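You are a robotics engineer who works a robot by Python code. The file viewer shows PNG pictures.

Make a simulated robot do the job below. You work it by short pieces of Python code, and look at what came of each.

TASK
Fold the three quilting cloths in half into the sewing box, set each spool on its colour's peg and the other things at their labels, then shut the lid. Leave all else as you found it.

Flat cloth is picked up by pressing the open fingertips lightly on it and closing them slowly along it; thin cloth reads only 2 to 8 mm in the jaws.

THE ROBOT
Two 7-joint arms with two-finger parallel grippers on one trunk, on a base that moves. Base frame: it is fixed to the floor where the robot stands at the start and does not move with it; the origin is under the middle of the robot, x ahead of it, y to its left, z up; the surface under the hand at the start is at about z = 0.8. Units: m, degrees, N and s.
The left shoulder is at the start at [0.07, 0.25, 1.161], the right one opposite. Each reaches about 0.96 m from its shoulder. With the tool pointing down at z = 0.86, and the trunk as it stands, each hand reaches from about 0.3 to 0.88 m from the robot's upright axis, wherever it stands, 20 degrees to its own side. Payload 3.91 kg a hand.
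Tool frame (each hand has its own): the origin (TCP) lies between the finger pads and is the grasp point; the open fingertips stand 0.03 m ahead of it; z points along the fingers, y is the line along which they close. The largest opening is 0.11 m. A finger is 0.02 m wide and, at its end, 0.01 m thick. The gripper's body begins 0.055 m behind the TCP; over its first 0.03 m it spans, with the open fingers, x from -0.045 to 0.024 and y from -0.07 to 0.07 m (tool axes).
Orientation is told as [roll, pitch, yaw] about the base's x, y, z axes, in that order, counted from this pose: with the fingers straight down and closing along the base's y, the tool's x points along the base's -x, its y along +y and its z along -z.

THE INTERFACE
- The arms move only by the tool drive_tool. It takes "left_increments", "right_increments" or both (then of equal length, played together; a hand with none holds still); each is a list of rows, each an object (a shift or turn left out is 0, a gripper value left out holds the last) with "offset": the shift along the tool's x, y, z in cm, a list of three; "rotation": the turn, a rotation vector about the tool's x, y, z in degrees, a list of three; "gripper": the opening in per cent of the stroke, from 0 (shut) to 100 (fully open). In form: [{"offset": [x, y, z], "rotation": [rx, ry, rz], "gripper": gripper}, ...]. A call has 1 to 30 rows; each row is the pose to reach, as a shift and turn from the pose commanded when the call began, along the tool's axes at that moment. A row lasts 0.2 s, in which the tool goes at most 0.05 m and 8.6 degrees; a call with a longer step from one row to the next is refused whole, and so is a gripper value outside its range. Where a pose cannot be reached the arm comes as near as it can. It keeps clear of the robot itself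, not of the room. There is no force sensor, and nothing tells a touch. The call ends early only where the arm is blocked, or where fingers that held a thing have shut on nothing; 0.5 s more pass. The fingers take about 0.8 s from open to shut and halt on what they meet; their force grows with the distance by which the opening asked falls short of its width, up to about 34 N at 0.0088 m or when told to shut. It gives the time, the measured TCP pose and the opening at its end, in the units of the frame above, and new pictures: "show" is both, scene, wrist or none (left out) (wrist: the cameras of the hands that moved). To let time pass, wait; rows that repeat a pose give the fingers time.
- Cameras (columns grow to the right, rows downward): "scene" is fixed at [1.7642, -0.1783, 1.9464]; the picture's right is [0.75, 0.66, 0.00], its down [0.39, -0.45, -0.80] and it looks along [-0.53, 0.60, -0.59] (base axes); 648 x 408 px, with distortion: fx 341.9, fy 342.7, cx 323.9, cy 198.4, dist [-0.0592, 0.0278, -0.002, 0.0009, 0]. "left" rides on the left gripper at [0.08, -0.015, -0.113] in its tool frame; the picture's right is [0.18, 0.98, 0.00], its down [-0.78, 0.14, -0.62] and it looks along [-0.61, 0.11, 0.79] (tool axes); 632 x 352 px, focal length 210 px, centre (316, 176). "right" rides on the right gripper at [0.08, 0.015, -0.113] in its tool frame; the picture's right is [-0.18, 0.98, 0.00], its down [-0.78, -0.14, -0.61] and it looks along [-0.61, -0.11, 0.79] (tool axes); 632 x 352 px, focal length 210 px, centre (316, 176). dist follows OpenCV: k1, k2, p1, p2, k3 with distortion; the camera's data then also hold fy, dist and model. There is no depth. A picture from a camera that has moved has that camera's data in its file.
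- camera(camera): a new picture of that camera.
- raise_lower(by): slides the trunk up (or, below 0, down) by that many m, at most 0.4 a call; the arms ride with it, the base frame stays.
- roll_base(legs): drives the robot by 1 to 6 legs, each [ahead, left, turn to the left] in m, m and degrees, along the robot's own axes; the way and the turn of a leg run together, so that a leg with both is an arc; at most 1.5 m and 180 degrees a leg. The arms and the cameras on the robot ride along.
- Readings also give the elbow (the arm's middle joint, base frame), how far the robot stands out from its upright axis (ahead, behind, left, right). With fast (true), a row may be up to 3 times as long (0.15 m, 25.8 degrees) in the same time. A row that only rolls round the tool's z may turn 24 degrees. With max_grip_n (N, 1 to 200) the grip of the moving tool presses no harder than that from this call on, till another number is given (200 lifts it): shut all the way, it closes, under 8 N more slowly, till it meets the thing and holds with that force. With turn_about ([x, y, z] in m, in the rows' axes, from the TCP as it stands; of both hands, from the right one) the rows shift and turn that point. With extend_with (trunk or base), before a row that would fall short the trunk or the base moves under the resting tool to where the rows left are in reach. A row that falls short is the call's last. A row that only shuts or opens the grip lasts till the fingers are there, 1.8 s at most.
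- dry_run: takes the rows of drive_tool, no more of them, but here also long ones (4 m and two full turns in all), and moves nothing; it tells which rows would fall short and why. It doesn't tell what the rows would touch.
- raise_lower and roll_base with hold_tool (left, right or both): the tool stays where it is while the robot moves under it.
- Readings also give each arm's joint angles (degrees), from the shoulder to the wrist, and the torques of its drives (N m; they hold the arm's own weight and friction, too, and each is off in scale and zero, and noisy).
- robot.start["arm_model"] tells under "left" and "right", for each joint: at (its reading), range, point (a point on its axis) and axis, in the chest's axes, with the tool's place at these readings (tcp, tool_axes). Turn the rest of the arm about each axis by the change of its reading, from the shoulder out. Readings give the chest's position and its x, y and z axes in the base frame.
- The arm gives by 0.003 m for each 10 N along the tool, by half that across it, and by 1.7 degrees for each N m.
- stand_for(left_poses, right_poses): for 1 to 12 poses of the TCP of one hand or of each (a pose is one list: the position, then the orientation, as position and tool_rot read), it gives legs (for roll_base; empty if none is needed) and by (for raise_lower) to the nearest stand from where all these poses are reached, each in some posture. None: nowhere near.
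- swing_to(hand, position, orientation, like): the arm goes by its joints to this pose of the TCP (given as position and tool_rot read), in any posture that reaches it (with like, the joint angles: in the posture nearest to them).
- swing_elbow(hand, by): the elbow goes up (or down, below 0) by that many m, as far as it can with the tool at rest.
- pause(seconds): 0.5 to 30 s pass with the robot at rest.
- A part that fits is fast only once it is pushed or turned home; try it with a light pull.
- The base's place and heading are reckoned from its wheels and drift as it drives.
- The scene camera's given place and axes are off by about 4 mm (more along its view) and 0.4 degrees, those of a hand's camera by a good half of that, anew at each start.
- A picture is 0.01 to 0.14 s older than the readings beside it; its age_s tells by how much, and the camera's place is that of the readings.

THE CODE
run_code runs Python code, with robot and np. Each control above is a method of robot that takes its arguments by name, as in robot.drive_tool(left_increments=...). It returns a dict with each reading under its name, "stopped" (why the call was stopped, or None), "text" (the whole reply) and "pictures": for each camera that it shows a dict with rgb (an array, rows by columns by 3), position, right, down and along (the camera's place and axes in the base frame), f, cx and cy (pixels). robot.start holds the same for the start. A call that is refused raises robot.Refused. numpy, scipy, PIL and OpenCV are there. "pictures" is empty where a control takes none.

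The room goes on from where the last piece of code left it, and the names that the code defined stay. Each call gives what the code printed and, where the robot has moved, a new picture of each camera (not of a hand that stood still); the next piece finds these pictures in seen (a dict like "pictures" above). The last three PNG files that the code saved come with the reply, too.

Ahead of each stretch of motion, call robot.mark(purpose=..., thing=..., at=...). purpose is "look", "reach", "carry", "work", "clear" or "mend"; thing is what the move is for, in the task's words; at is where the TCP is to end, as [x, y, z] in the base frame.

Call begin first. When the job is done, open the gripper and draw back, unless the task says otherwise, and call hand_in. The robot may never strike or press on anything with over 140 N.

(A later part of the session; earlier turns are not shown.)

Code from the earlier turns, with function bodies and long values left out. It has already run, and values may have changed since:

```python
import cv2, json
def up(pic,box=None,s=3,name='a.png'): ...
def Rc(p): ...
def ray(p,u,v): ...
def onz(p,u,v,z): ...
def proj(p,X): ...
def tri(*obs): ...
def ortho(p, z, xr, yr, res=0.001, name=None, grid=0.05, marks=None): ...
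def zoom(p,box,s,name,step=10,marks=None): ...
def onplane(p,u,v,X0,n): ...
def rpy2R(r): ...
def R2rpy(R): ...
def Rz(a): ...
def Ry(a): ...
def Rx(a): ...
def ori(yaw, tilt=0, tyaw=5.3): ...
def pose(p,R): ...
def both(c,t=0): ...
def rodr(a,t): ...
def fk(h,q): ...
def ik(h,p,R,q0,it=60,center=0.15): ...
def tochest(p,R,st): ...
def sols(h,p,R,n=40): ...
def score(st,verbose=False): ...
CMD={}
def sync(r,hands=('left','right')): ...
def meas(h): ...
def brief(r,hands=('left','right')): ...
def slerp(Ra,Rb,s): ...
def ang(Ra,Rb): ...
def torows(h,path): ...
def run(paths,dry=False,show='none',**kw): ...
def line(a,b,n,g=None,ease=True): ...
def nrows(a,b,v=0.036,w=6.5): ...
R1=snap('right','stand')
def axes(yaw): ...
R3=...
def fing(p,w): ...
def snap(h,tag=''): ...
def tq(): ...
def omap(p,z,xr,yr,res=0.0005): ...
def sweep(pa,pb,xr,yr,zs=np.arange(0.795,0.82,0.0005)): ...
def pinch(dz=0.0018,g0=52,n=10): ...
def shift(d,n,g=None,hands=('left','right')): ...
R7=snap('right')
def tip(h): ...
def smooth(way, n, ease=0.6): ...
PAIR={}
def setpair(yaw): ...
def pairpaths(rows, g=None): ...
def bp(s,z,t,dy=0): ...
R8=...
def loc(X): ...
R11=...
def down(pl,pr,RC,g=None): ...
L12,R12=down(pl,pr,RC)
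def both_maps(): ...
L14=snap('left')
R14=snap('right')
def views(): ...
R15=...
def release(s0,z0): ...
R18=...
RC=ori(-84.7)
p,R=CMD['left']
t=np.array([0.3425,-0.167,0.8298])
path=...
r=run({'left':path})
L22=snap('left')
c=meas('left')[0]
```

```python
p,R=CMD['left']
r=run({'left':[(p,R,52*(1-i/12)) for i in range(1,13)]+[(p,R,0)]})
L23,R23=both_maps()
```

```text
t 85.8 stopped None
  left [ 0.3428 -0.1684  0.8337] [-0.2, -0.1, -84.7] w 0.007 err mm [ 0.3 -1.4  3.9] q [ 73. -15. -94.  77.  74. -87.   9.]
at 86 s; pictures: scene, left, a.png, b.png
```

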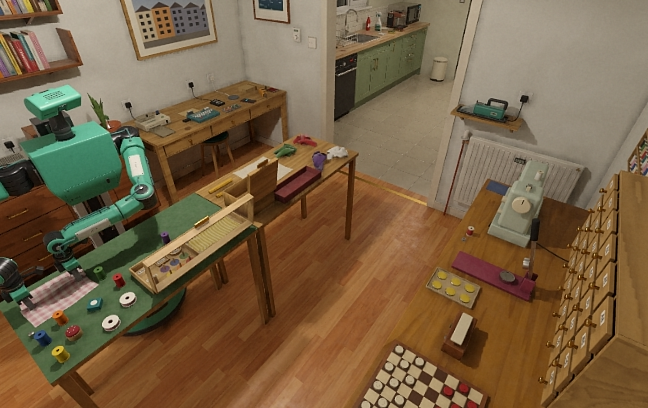

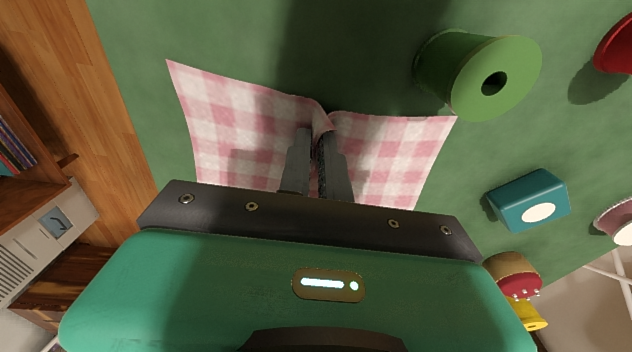

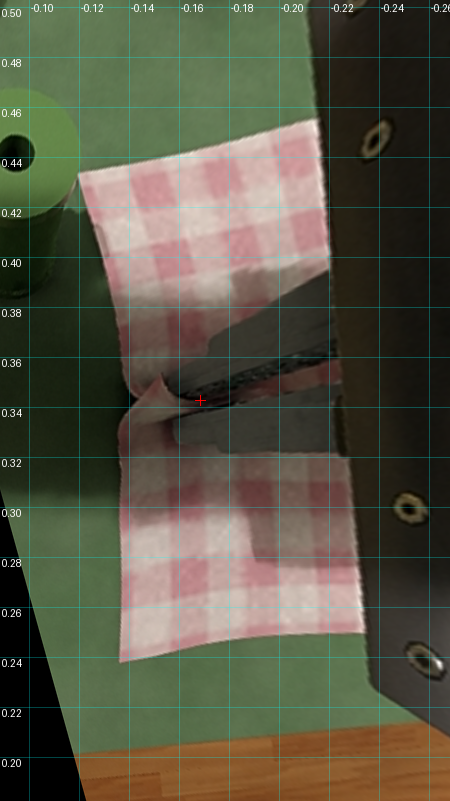

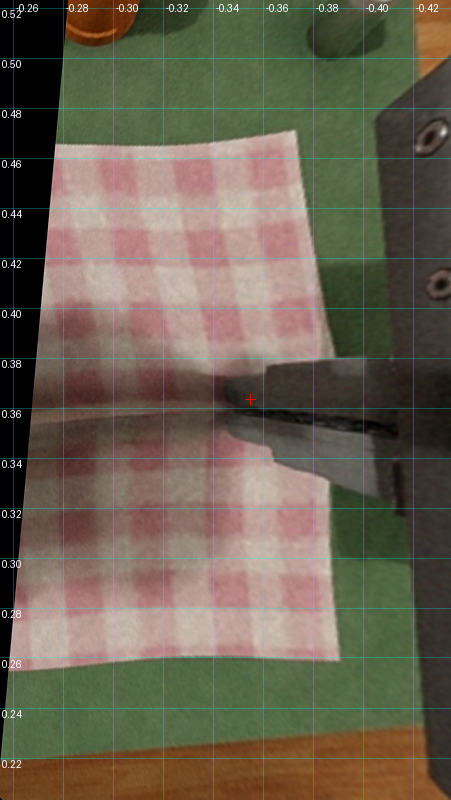

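```python
robot.mark(purpose='work',thing='pink quilting cloth',at=[0.353,-0.26,1.02])
paths={h:line(CMD[h],(np.r_[CMD[h][0][:2],1.02],CMD[h][1]),11) for h in ('left','right')}
r=run(paths)
L24=snap('left'); R24=snap('right'); up(L24,(180,0,450,200),5,'a.png'); up(R24,(180,0,450,200),5,'b.png'); up(snap('scene'),(0,190,130,320),8,'c.png')
```

```text
t 88.5 stopped None
  left [ 0.343  -0.1675  1.0218] [-0.1, 0.0, -84.7] w 0.0072 err mm [ 0.5 -0.5  1.8] q [ 90. -16. -82.  81.  89. -98.  12.]
  right [ 0.3623 -0.355   1.0199] [0.1, 0.5, -84.8] w 0.0018 err mm [-1.7 -1.5 -0.1] q [104.  82. -97. 119. -85.  95. -57.]
at 90 s; pictures: scene, right, left, a.png, b.png, c.png
```

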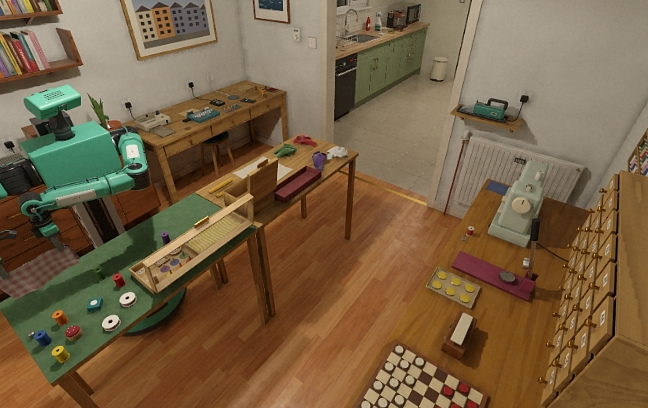

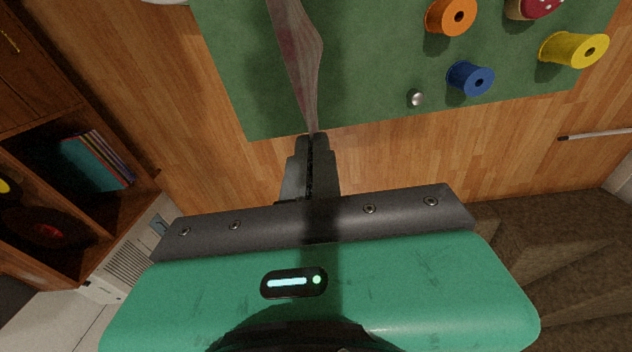

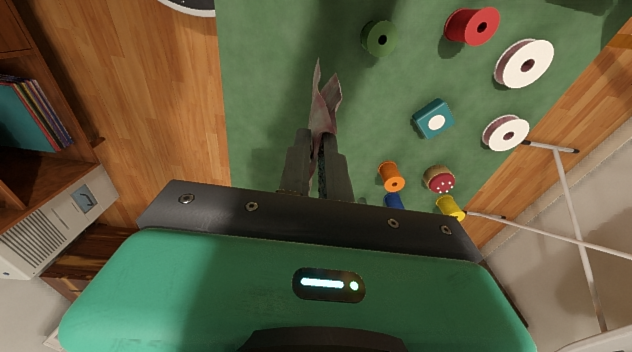

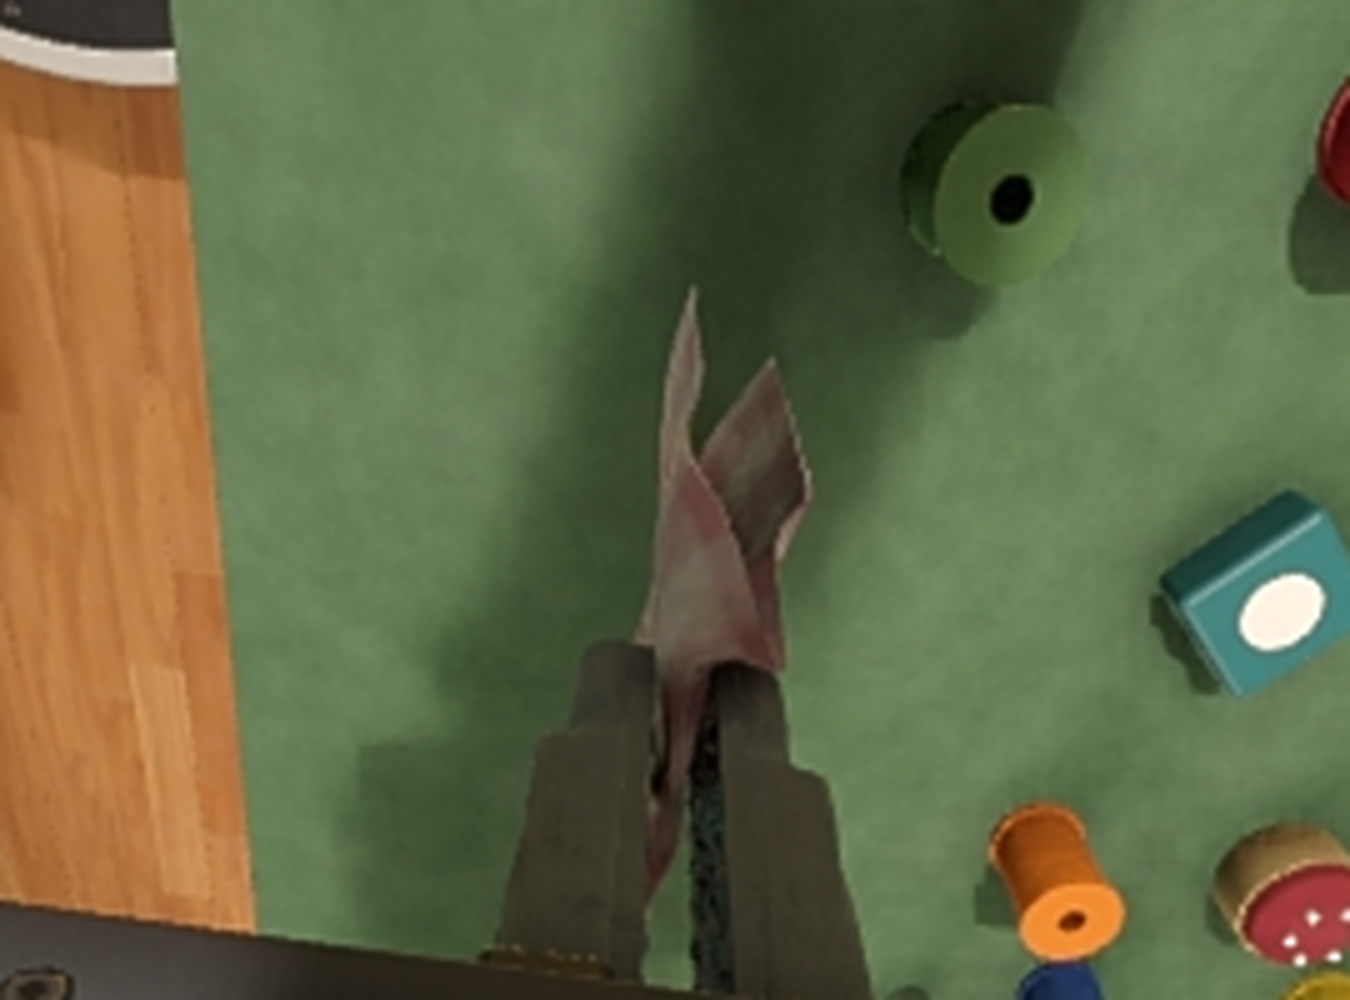

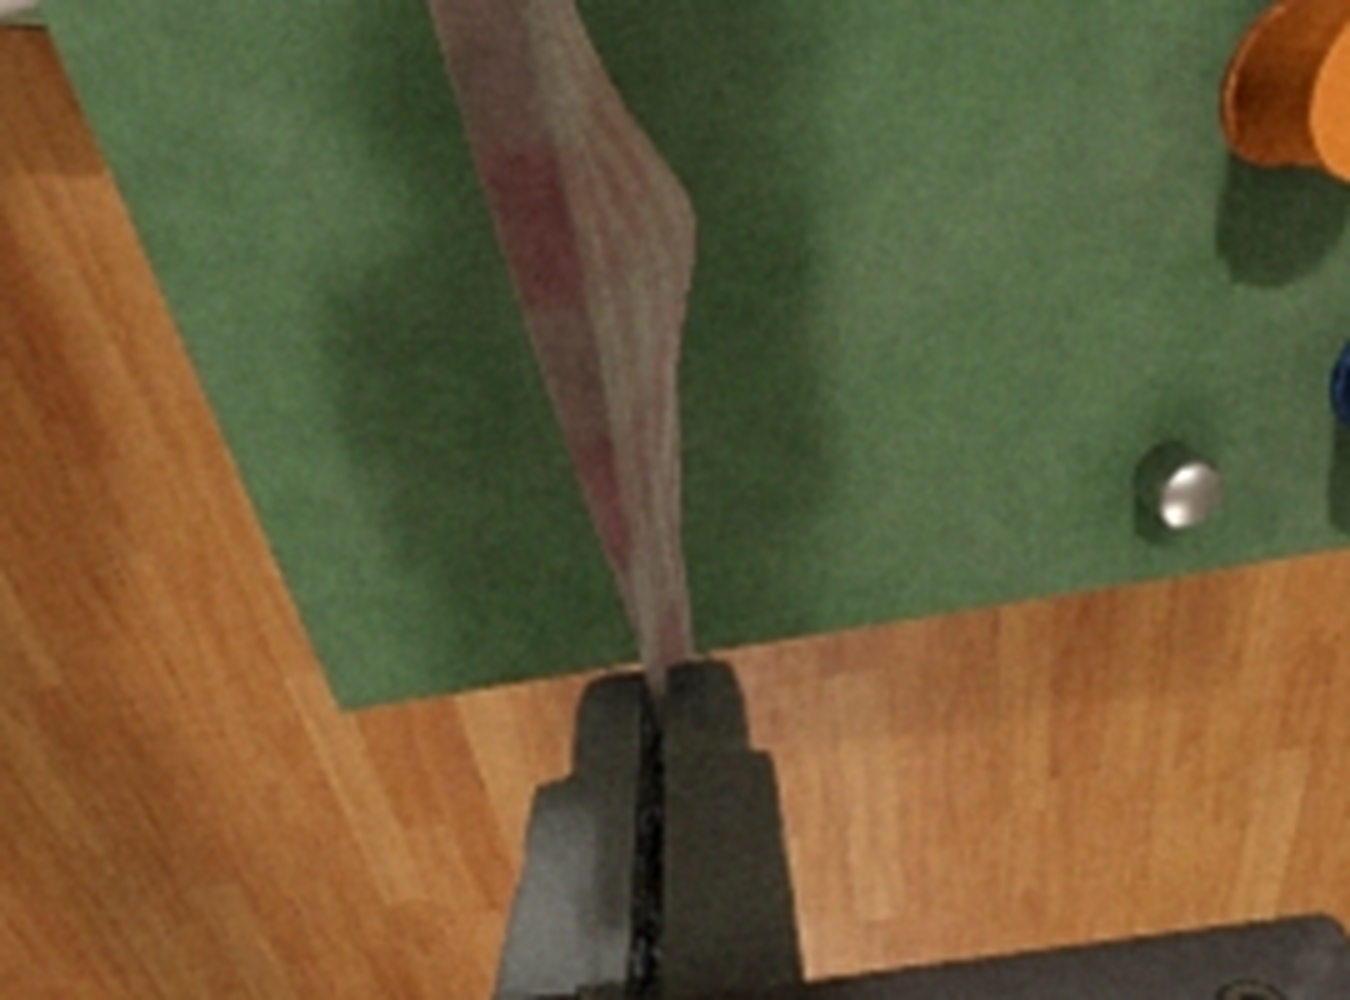

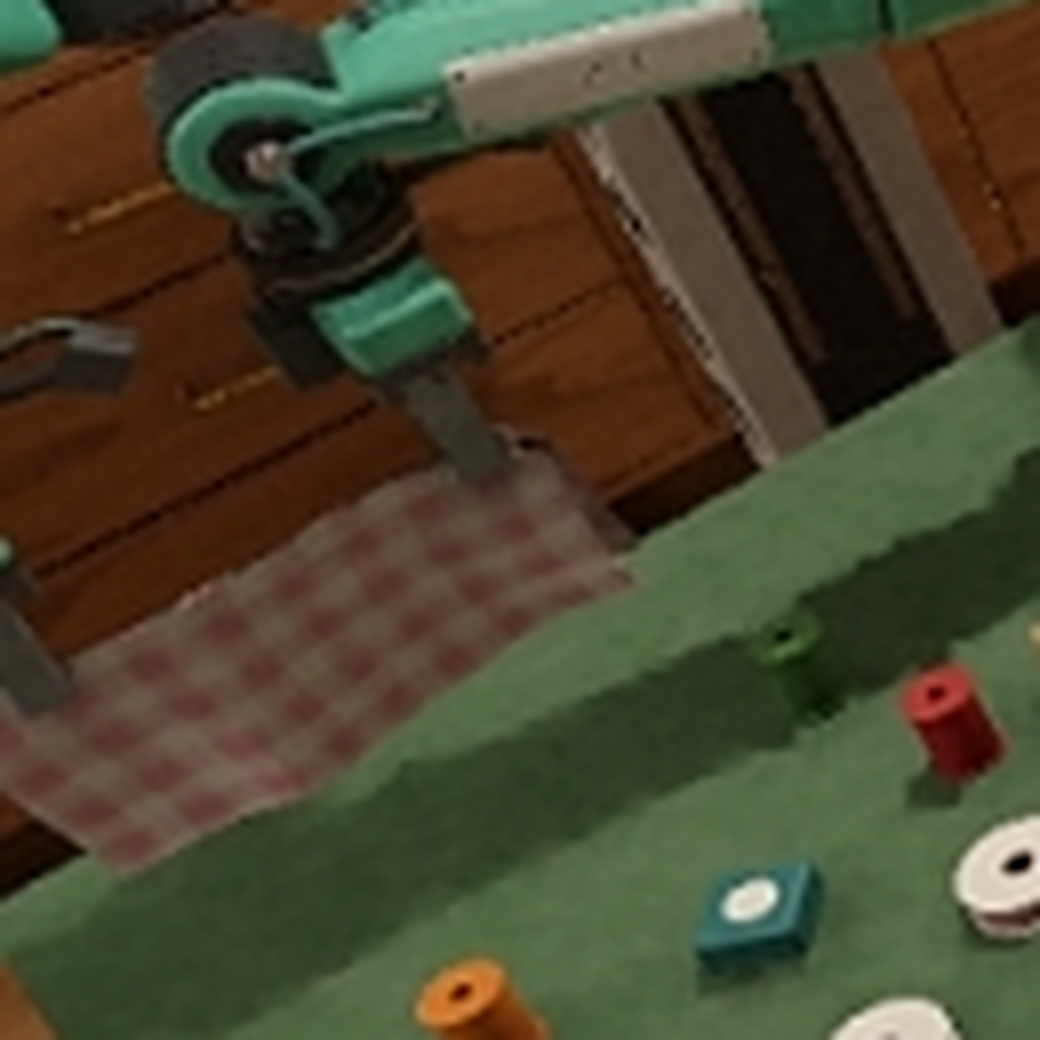

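```python
c0=setpair(5.3); print(c0,PAIR)
PAIR['d'][0]=-0.0023
way=[list(c0)+[5.3,0],[0.372,-0.08,1.005,5.3,2],[0.41,0.22,1.003,5.3,9],bp(-0.055,0.99,19,-0.025),bp(0.025,0.972,27,-0.002),bp(0.06,0.952,30,-0.002),bp(0.07,0.937,30,-0.002)]
paths=pairpaths(smooth(way,29,0.5))
r=run(paths,dry=True)
if 'every row' in r['text']:
    robot.mark(purpose='carry',thing='pink quilting cloth',at=[0.486,0.39,0.86])
    r=run(paths); L25,R25=views()
```

```text
[ 0.3533 -0.2602  0.99  ] {'d': array([-0.0021,  0.0938,  0.    ])}
every row is in reach
t 96.7 stopped None
  left [0.5853 0.4926 0.9625] [29.7, 0.1, -84.6] w 0.0074 err mm [ 0.3  0.3 -0.5] q [ 79.  64. -80.  99.  64. -69. -46.]
  right [0.6066 0.3046 0.9645] [29.9, 0.0, -84.8] w 0.0018 err mm [-0.3 -1.3  1.5] q [  95.  -16. -104.   54. -106.   69.  -18.]
at 97 s; pictures: scene, right, left, a.png, b.png, c.png
```

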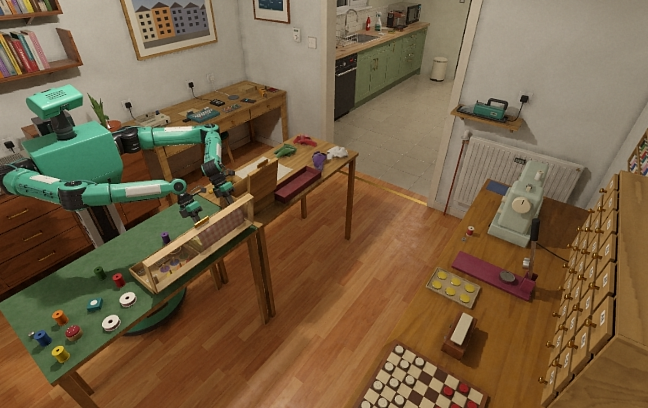

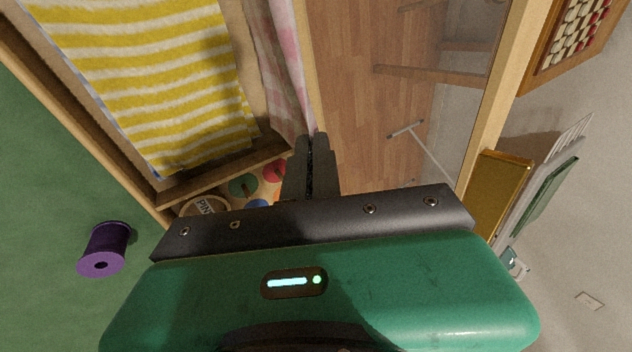

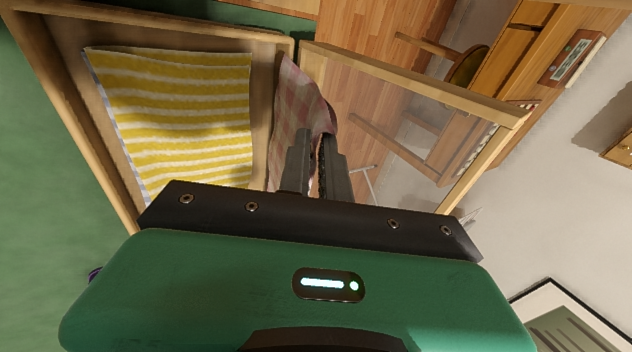

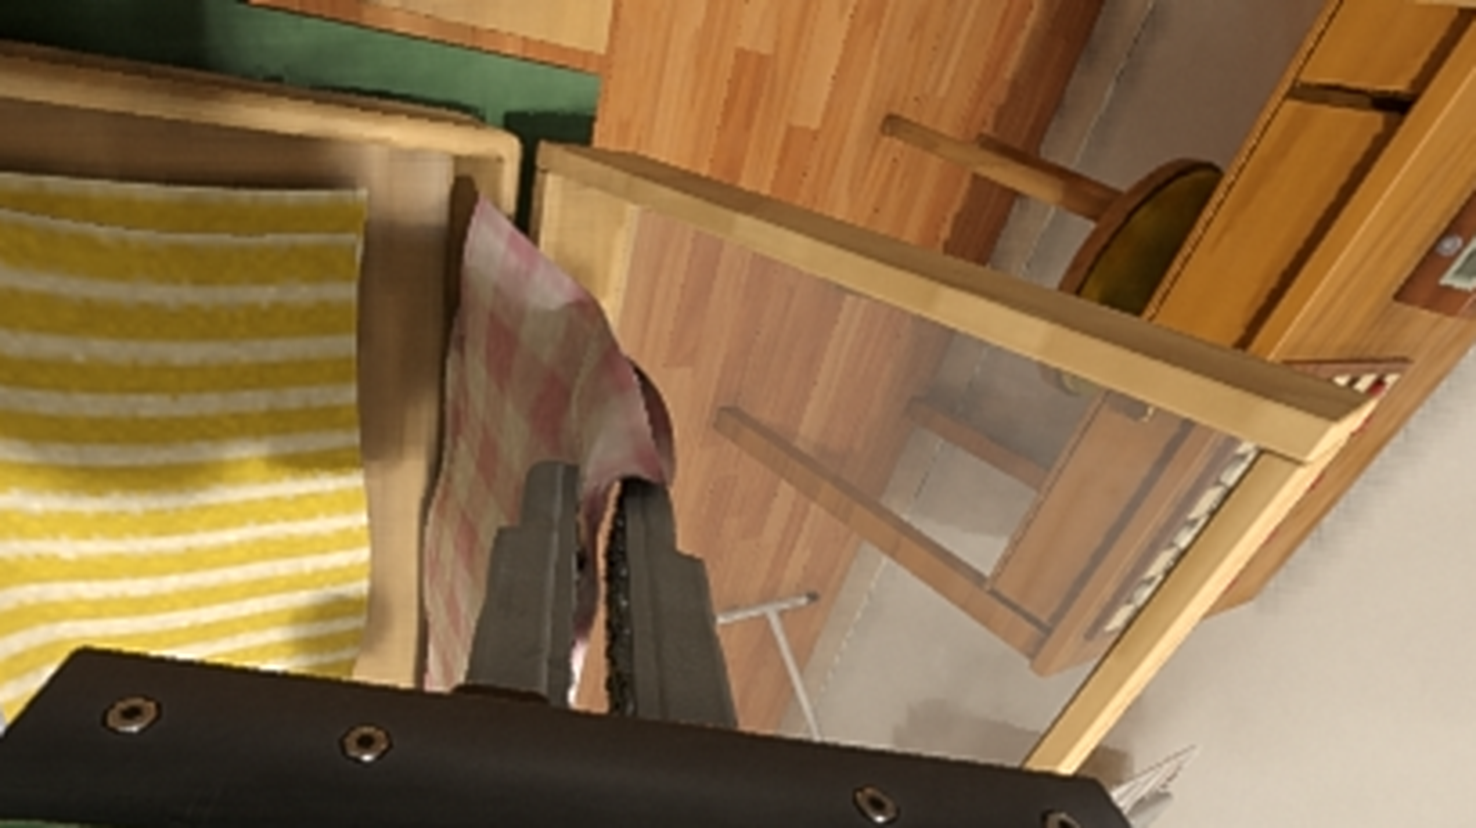

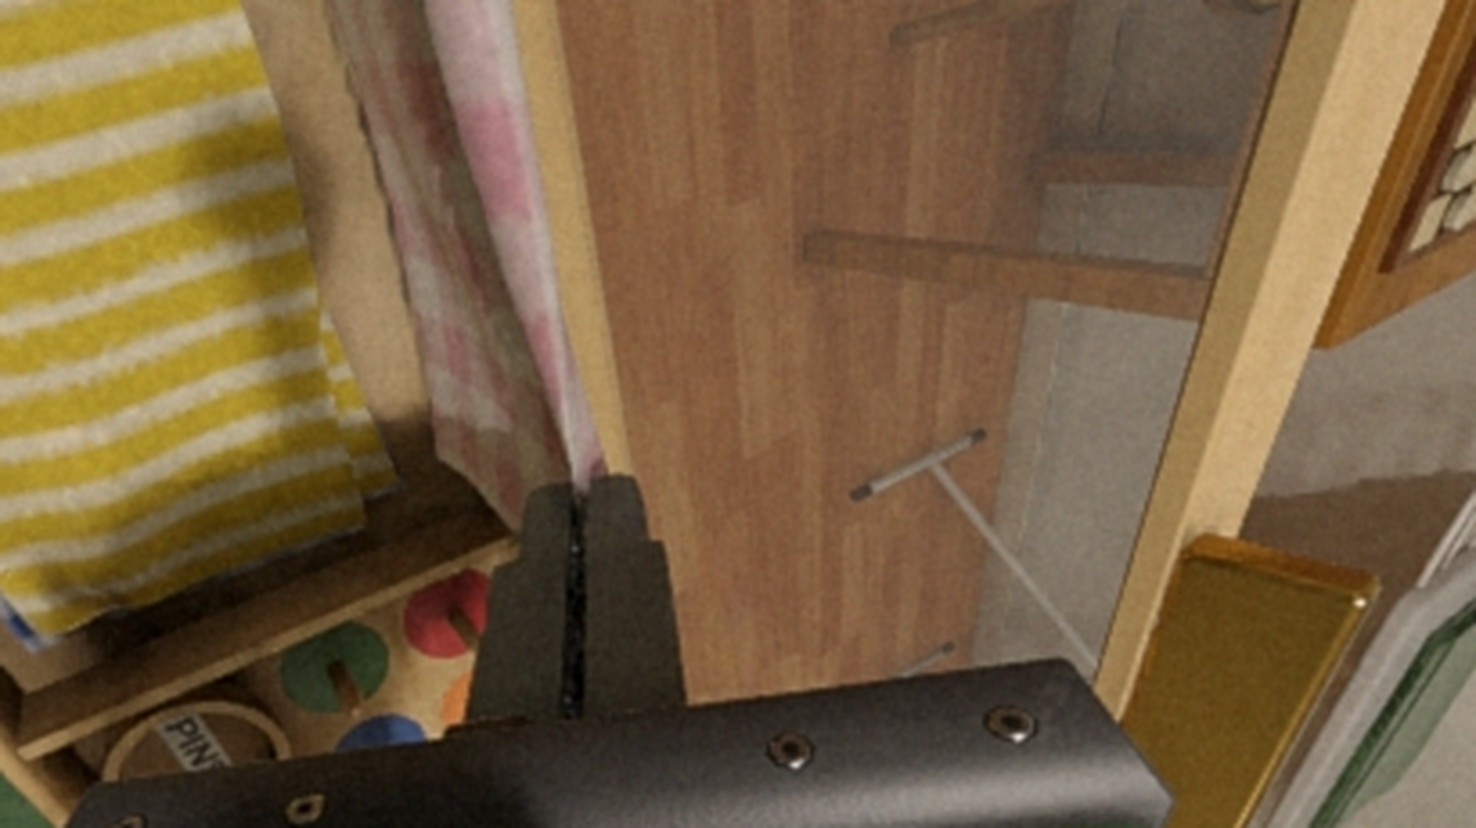

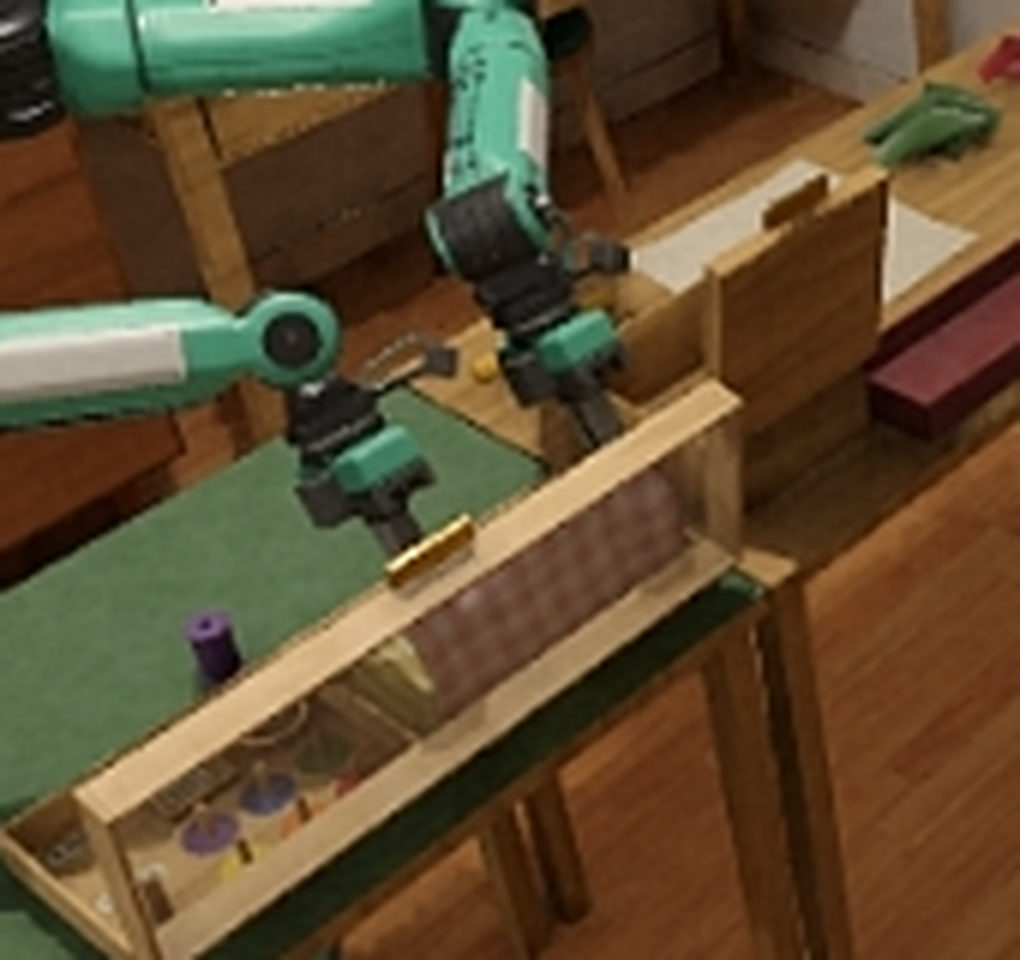

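```python
robot.mark(purpose='work',thing='pink quilting cloth',at=[0.486,0.39,0.86])
way=[bp(0.07,0.937,30,-0.002),bp(0.058,0.928,30,-0.002),bp(0.040,0.913,29,-0.002),bp(0.002,0.876,25,-0.002),bp(-0.034,0.843,20,-0.002),bp(-0.046,0.831,18,-0.002)]
r=run(pairpaths(smooth(way,18,0.4))); L26,R26=views()
```

```text
t 101.0 stopped None
  left [0.4746 0.4816 0.8591] [17.8, 0.0, -84.4] w 0.0074 err mm [-0.6 -0.5 -0.4] q [ 70.  70. -84. 111.  65. -68. -39.]
  right [0.4969 0.2943 0.8605] [18.0, 0.2, -84.6] w 0.0018 err mm [-0.2 -1.4  1. ] q [  88.  -13. -107.   70. -105.   70.   -8.]
at 101 s; pictures: scene, right, left, a.png, b.png, c.png
```

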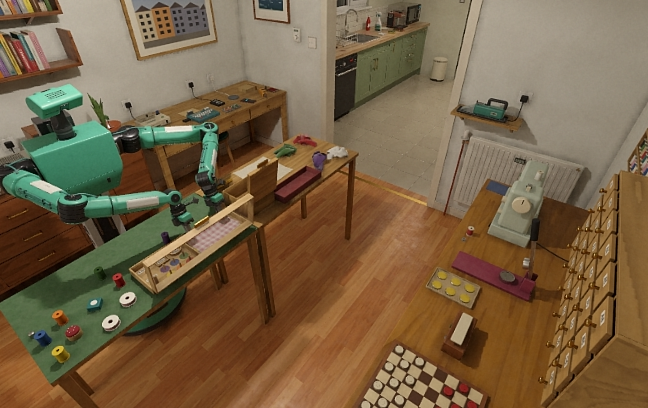

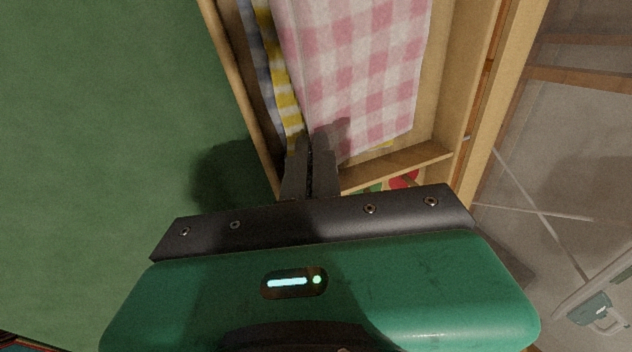

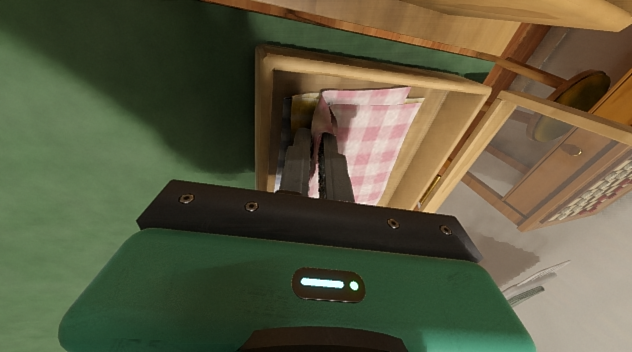

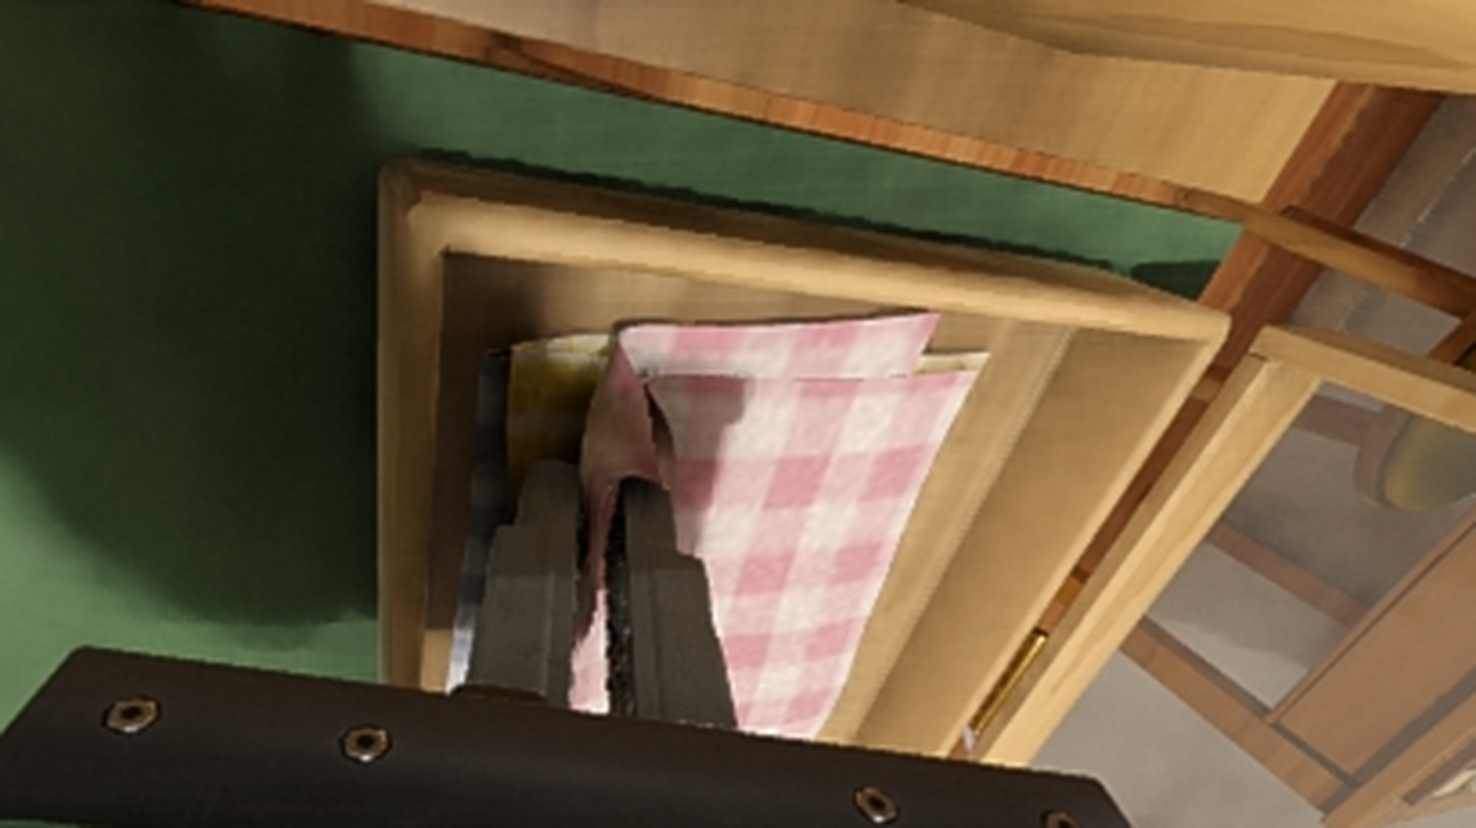

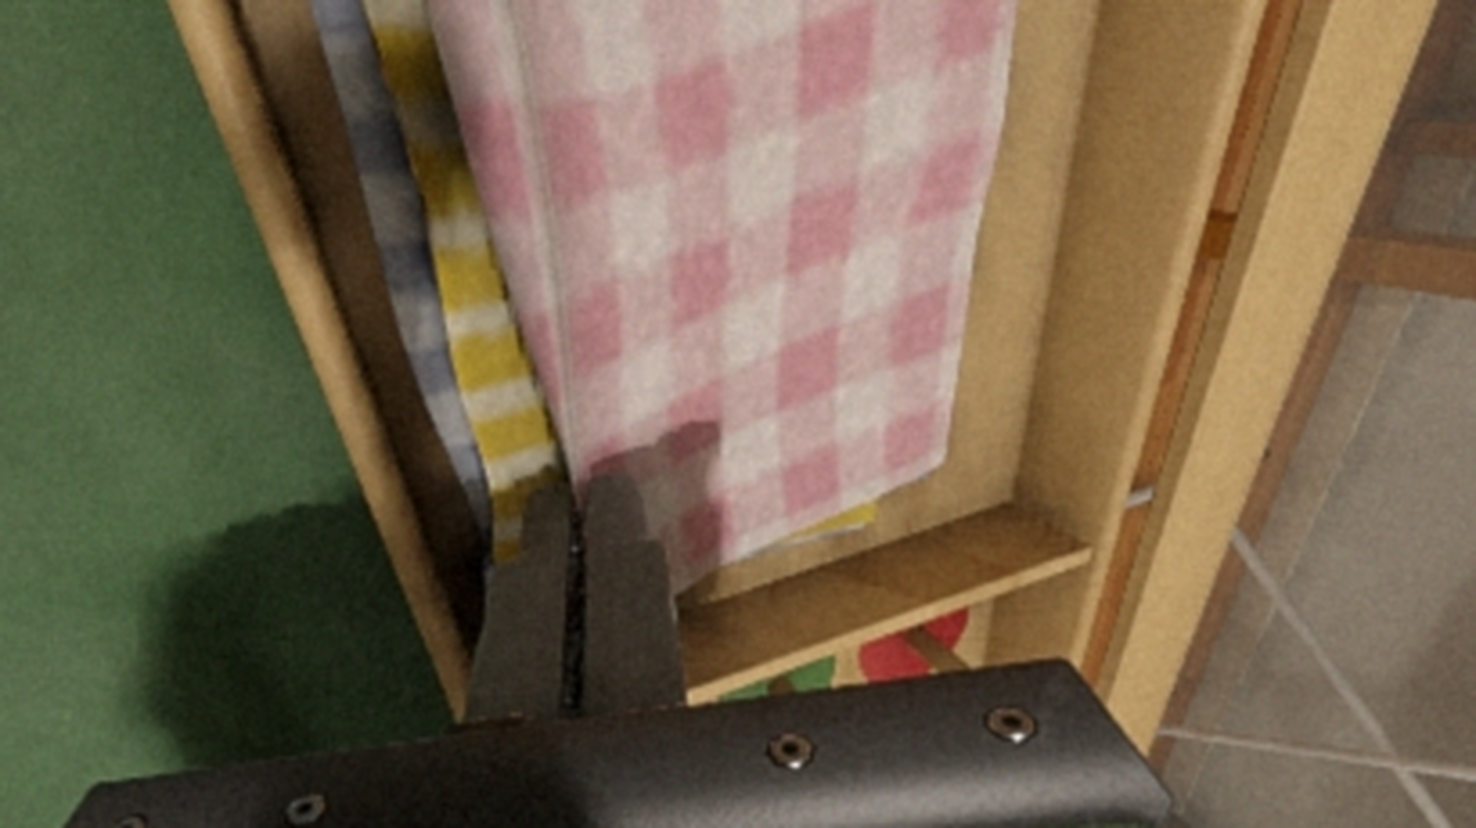

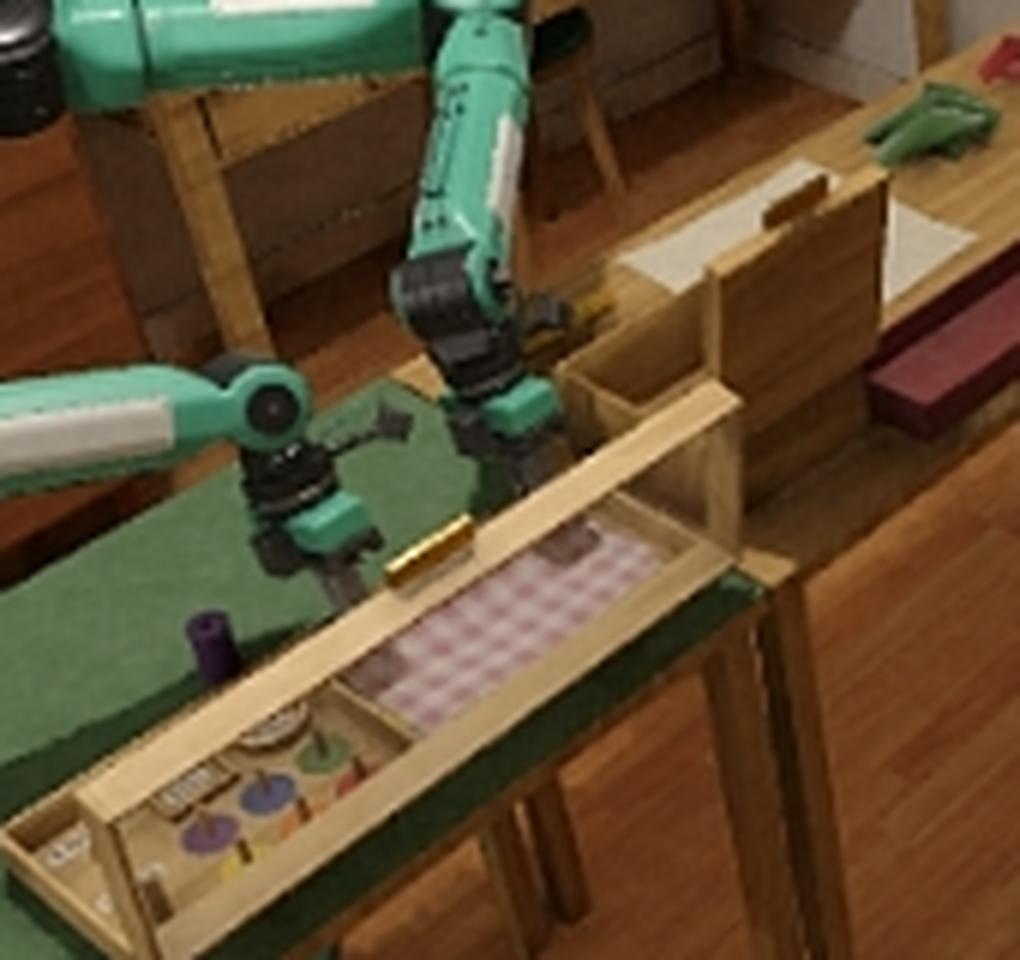

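```python
robot.mark(purpose='clear',thing='pink quilting cloth',at=[0.44,0.385,0.96])
s0,z0,dy=-0.046,0.830,-0.002
rows=[bp(s0,z0,18,dy),bp(s0,z0,18,dy),bp(s0-0.002,z0+0.006,19,dy),bp(s0-0.007,z0+0.014,19,dy),bp(s0-0.014,z0+0.025,19,dy),bp(s0-0.023,z0+0.042,16,dy),bp(-0.078,0.895,10,dy),bp(-0.085,0.917,5,dy),bp(-0.09,0.935,0,dy)]
r=run(pairpaths(rows,[18,18,18,18,18,18,28,38,48]))
L27=snap('left'); R27=snap('right')
ortho(L27,0.818,(0.40,0.68),(0.22,0.58),0.0004,'a.png',grid=0.02); ortho(R27,0.818,(0.40,0.68),(0.12,0.48),0.0004,'b.png',grid=0.02); up(snap('scene'),(130,130,300,290),6,'c.png')
```

```text
t 103.7 stopped None
  left [0.4412 0.4795 0.9645] [-0.4, -0.1, -84.7] w 0.0524 err mm [ 0.6  0.6 -0.5] q [ 82.  69. -80. 109.  88. -93. -45.]
  right [0.4617 0.2906 0.9658] [0.1, 0.1, -84.6] w 0.0528 err mm [-0.8 -1.9  0.8] q [ 93. -12. -95.  68. -85.  86. -16.]
at 104 s; pictures: scene, right, left, a.png, b.png, c.png
```

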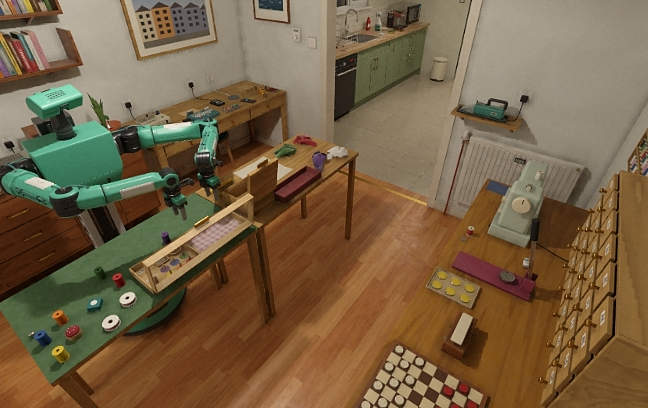

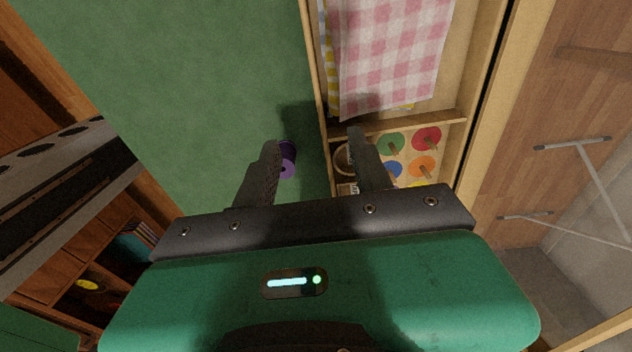

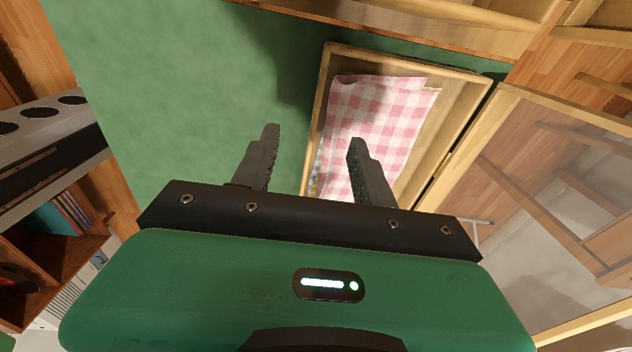

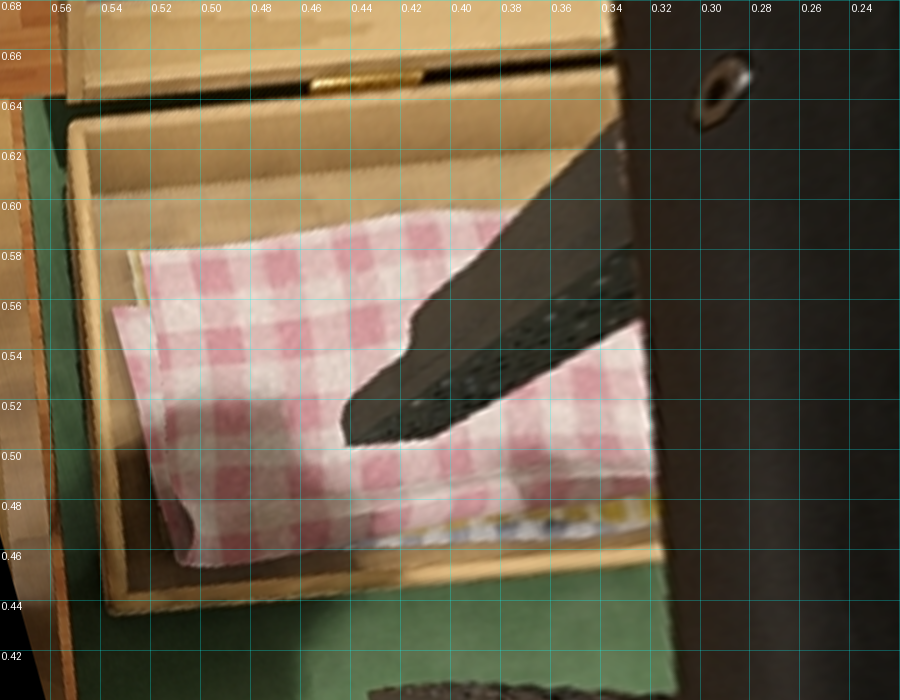

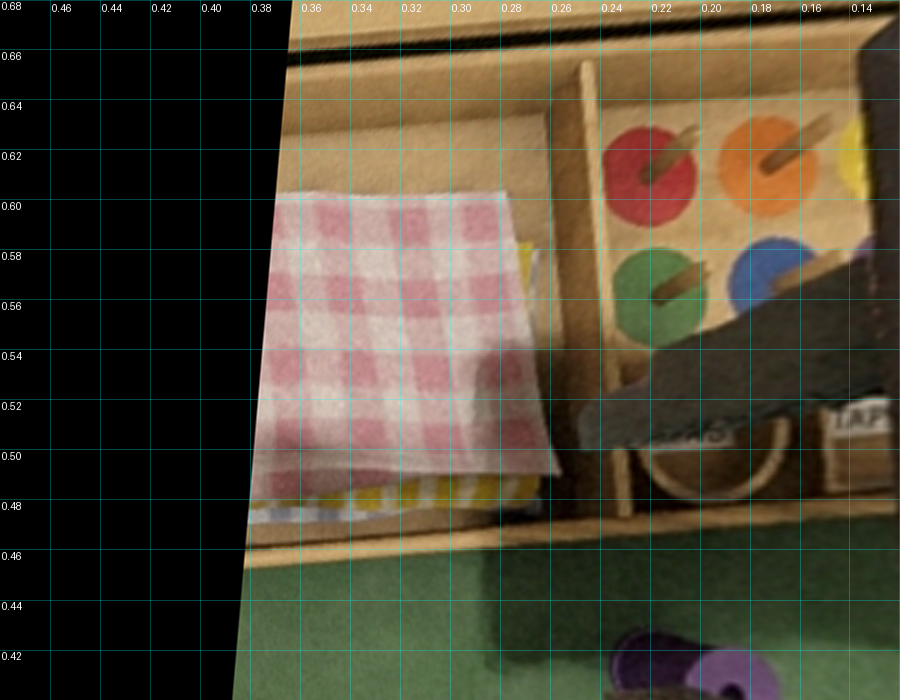

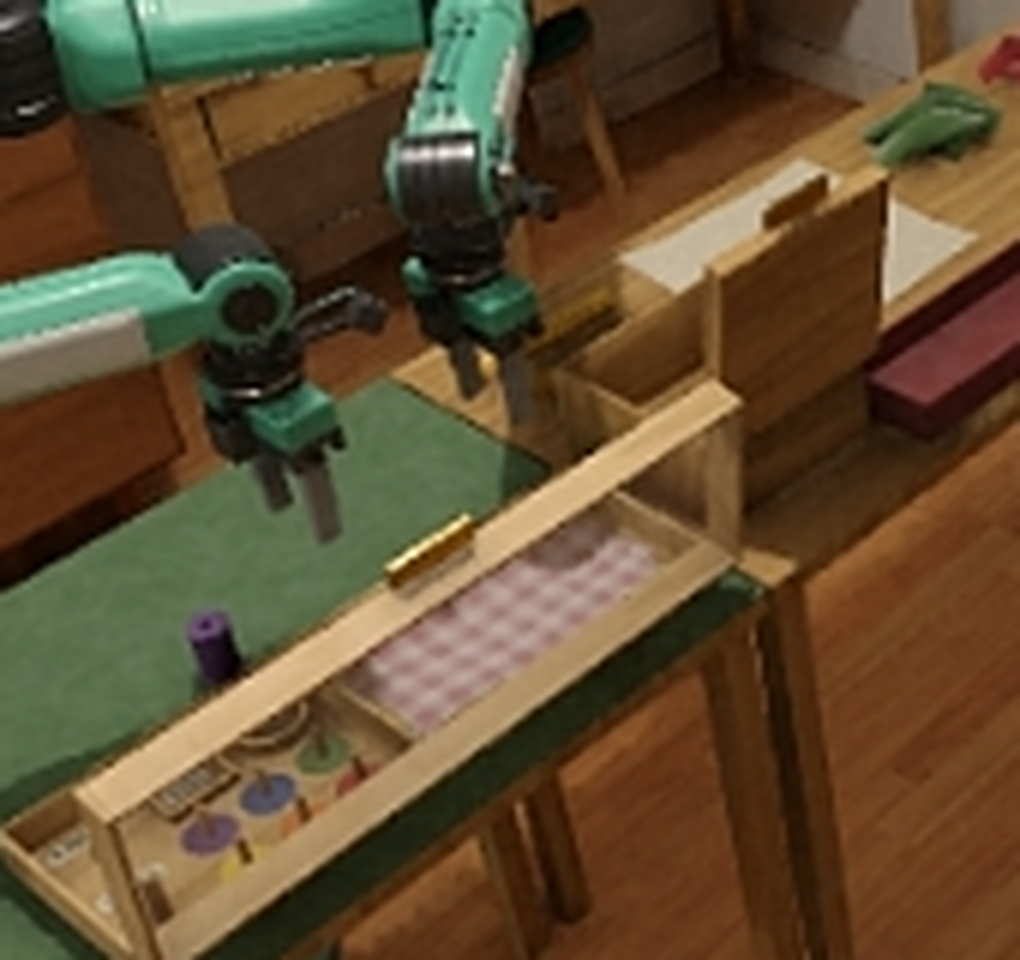

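```python
def hole(p,X,rad=9,dark=True):
    # centre of the dark hole near the projection of X
    u,v=proj(p,np.array([X]))[0]; g=p['rgb'].astype(float).max(2) if dark else 255-p['rgb'].astype(float).min(2)
    if not(rad<u<632-rad and rad<v<352-rad): return None
    u0,v0=int(round(u)),int(round(v)); w=g[v0-rad:v0+rad+1,u0-rad:u0+rad+1]; ws=cv2.GaussianBlur(w,(0,0),1.0)
    j,i=np.unravel_index(np.argmin(ws+0.6*np.hypot(*np.mgrid[-rad:rad+1,-rad:rad+1])),ws.shape)
    lo=ws[j,i]; hi=np.percentile(w,65); m=(ws<(lo+hi)/2).astype(np.uint8)
    n,lab=cv2.connectedComponents(m); mm=cv2.dilate((lab==lab[j,i]).astype(np.uint8),np.ones((3,3)))
    wt=np.clip((hi-w)/(hi-lo),0,1)*mm; yy,xx=np.mgrid[v0-rad:v0+rad+1,u0-rad:u0+rad+1]
    return (wt*xx).sum()/wt.sum(),(wt*yy).sum()/wt.sum(),np.sqrt(wt.sum()/np.pi)
SP={'purple':([0.405,0.213,0.852],[R1,R3,R7,R8,R15,R25]),'green':([0.405,-0.097,0.852],[R1,R11,R14]),'red':([0.505,-0.055,0.852],[R1,R11,R14,R12]),
    'orange':([0.522,-0.285,0.852],[R1,R18,R24]),'blue':([0.568,-0.357,0.852],[R1,R18,R24]),'yellow':([0.683,-0.332,0.852],[R11,R14,R24])}
POS={}
for k,(X,ps) in SP.items():
    for it in range(2):
        ob=[(p,)+hole(p,X)[:2] for p in ps if hole(p,X)]; X,res=tri(*ob)
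    POS[k]=X; print(k,X,res,[round(hole(p,X)[2]/210.3*((X-p['position'])@p['along']),4) for p in ps if hole(p,X)])
for uvL,uvR in (((),()),): pass
ortho(R7,0.809,(0.46,0.69),(0.0,0.28),0.00025,'a.png',grid=0.02)
ortho(L14,0.809,(0.46,0.69),(0.0,0.28),0.00025,'b.png',grid=0.02)
zoom(R3,(460,80,632,240),7,'c.png')
```

```text
purple [0.4106 0.2095 0.8492] [0.0018, 0.0011, 0.0015, 0.0005, 0.0007, 0.0005] [np.float64(0.0047), np.float64(0.0043), np.float64(0.0044), np.float64(0.0046), np.float64(0.0047), np.float64(0.0047)]
green [ 0.4068 -0.0982  0.8473] [0.0009, 0.0002, 0.0009] [np.float64(0.0047), np.float64(0.0043), np.float64(0.0045)]
red [ 0.4903 -0.0486  0.8636] [0.0081, 0.0032, 0.0075, 0.0036] [np.float64(0.0108), np.float64(0.004), np.float64(0.0041), np.float64(0.0024)]
orange [ 0.5235 -0.29    0.8677] [0.0061, 0.0025, 0.0076] [np.float64(0.013), np.float64(0.0043), np.float64(0.0032)]
blue [ 0.5736 -0.364   0.8369] [0.0125, 0.0075, 0.0053] [np.float64(0.0122), np.float64(0.0034), np.float64(0.0048)]
yellow [ 0.6716 -0.3342  0.8694] [0.0014, 0.0035, 0.0038] [np.float64(0.0072), np.float64(0.0144), np.float64(0.0043)]
at 104 s; pictures: a.png, b.png, c.png
```

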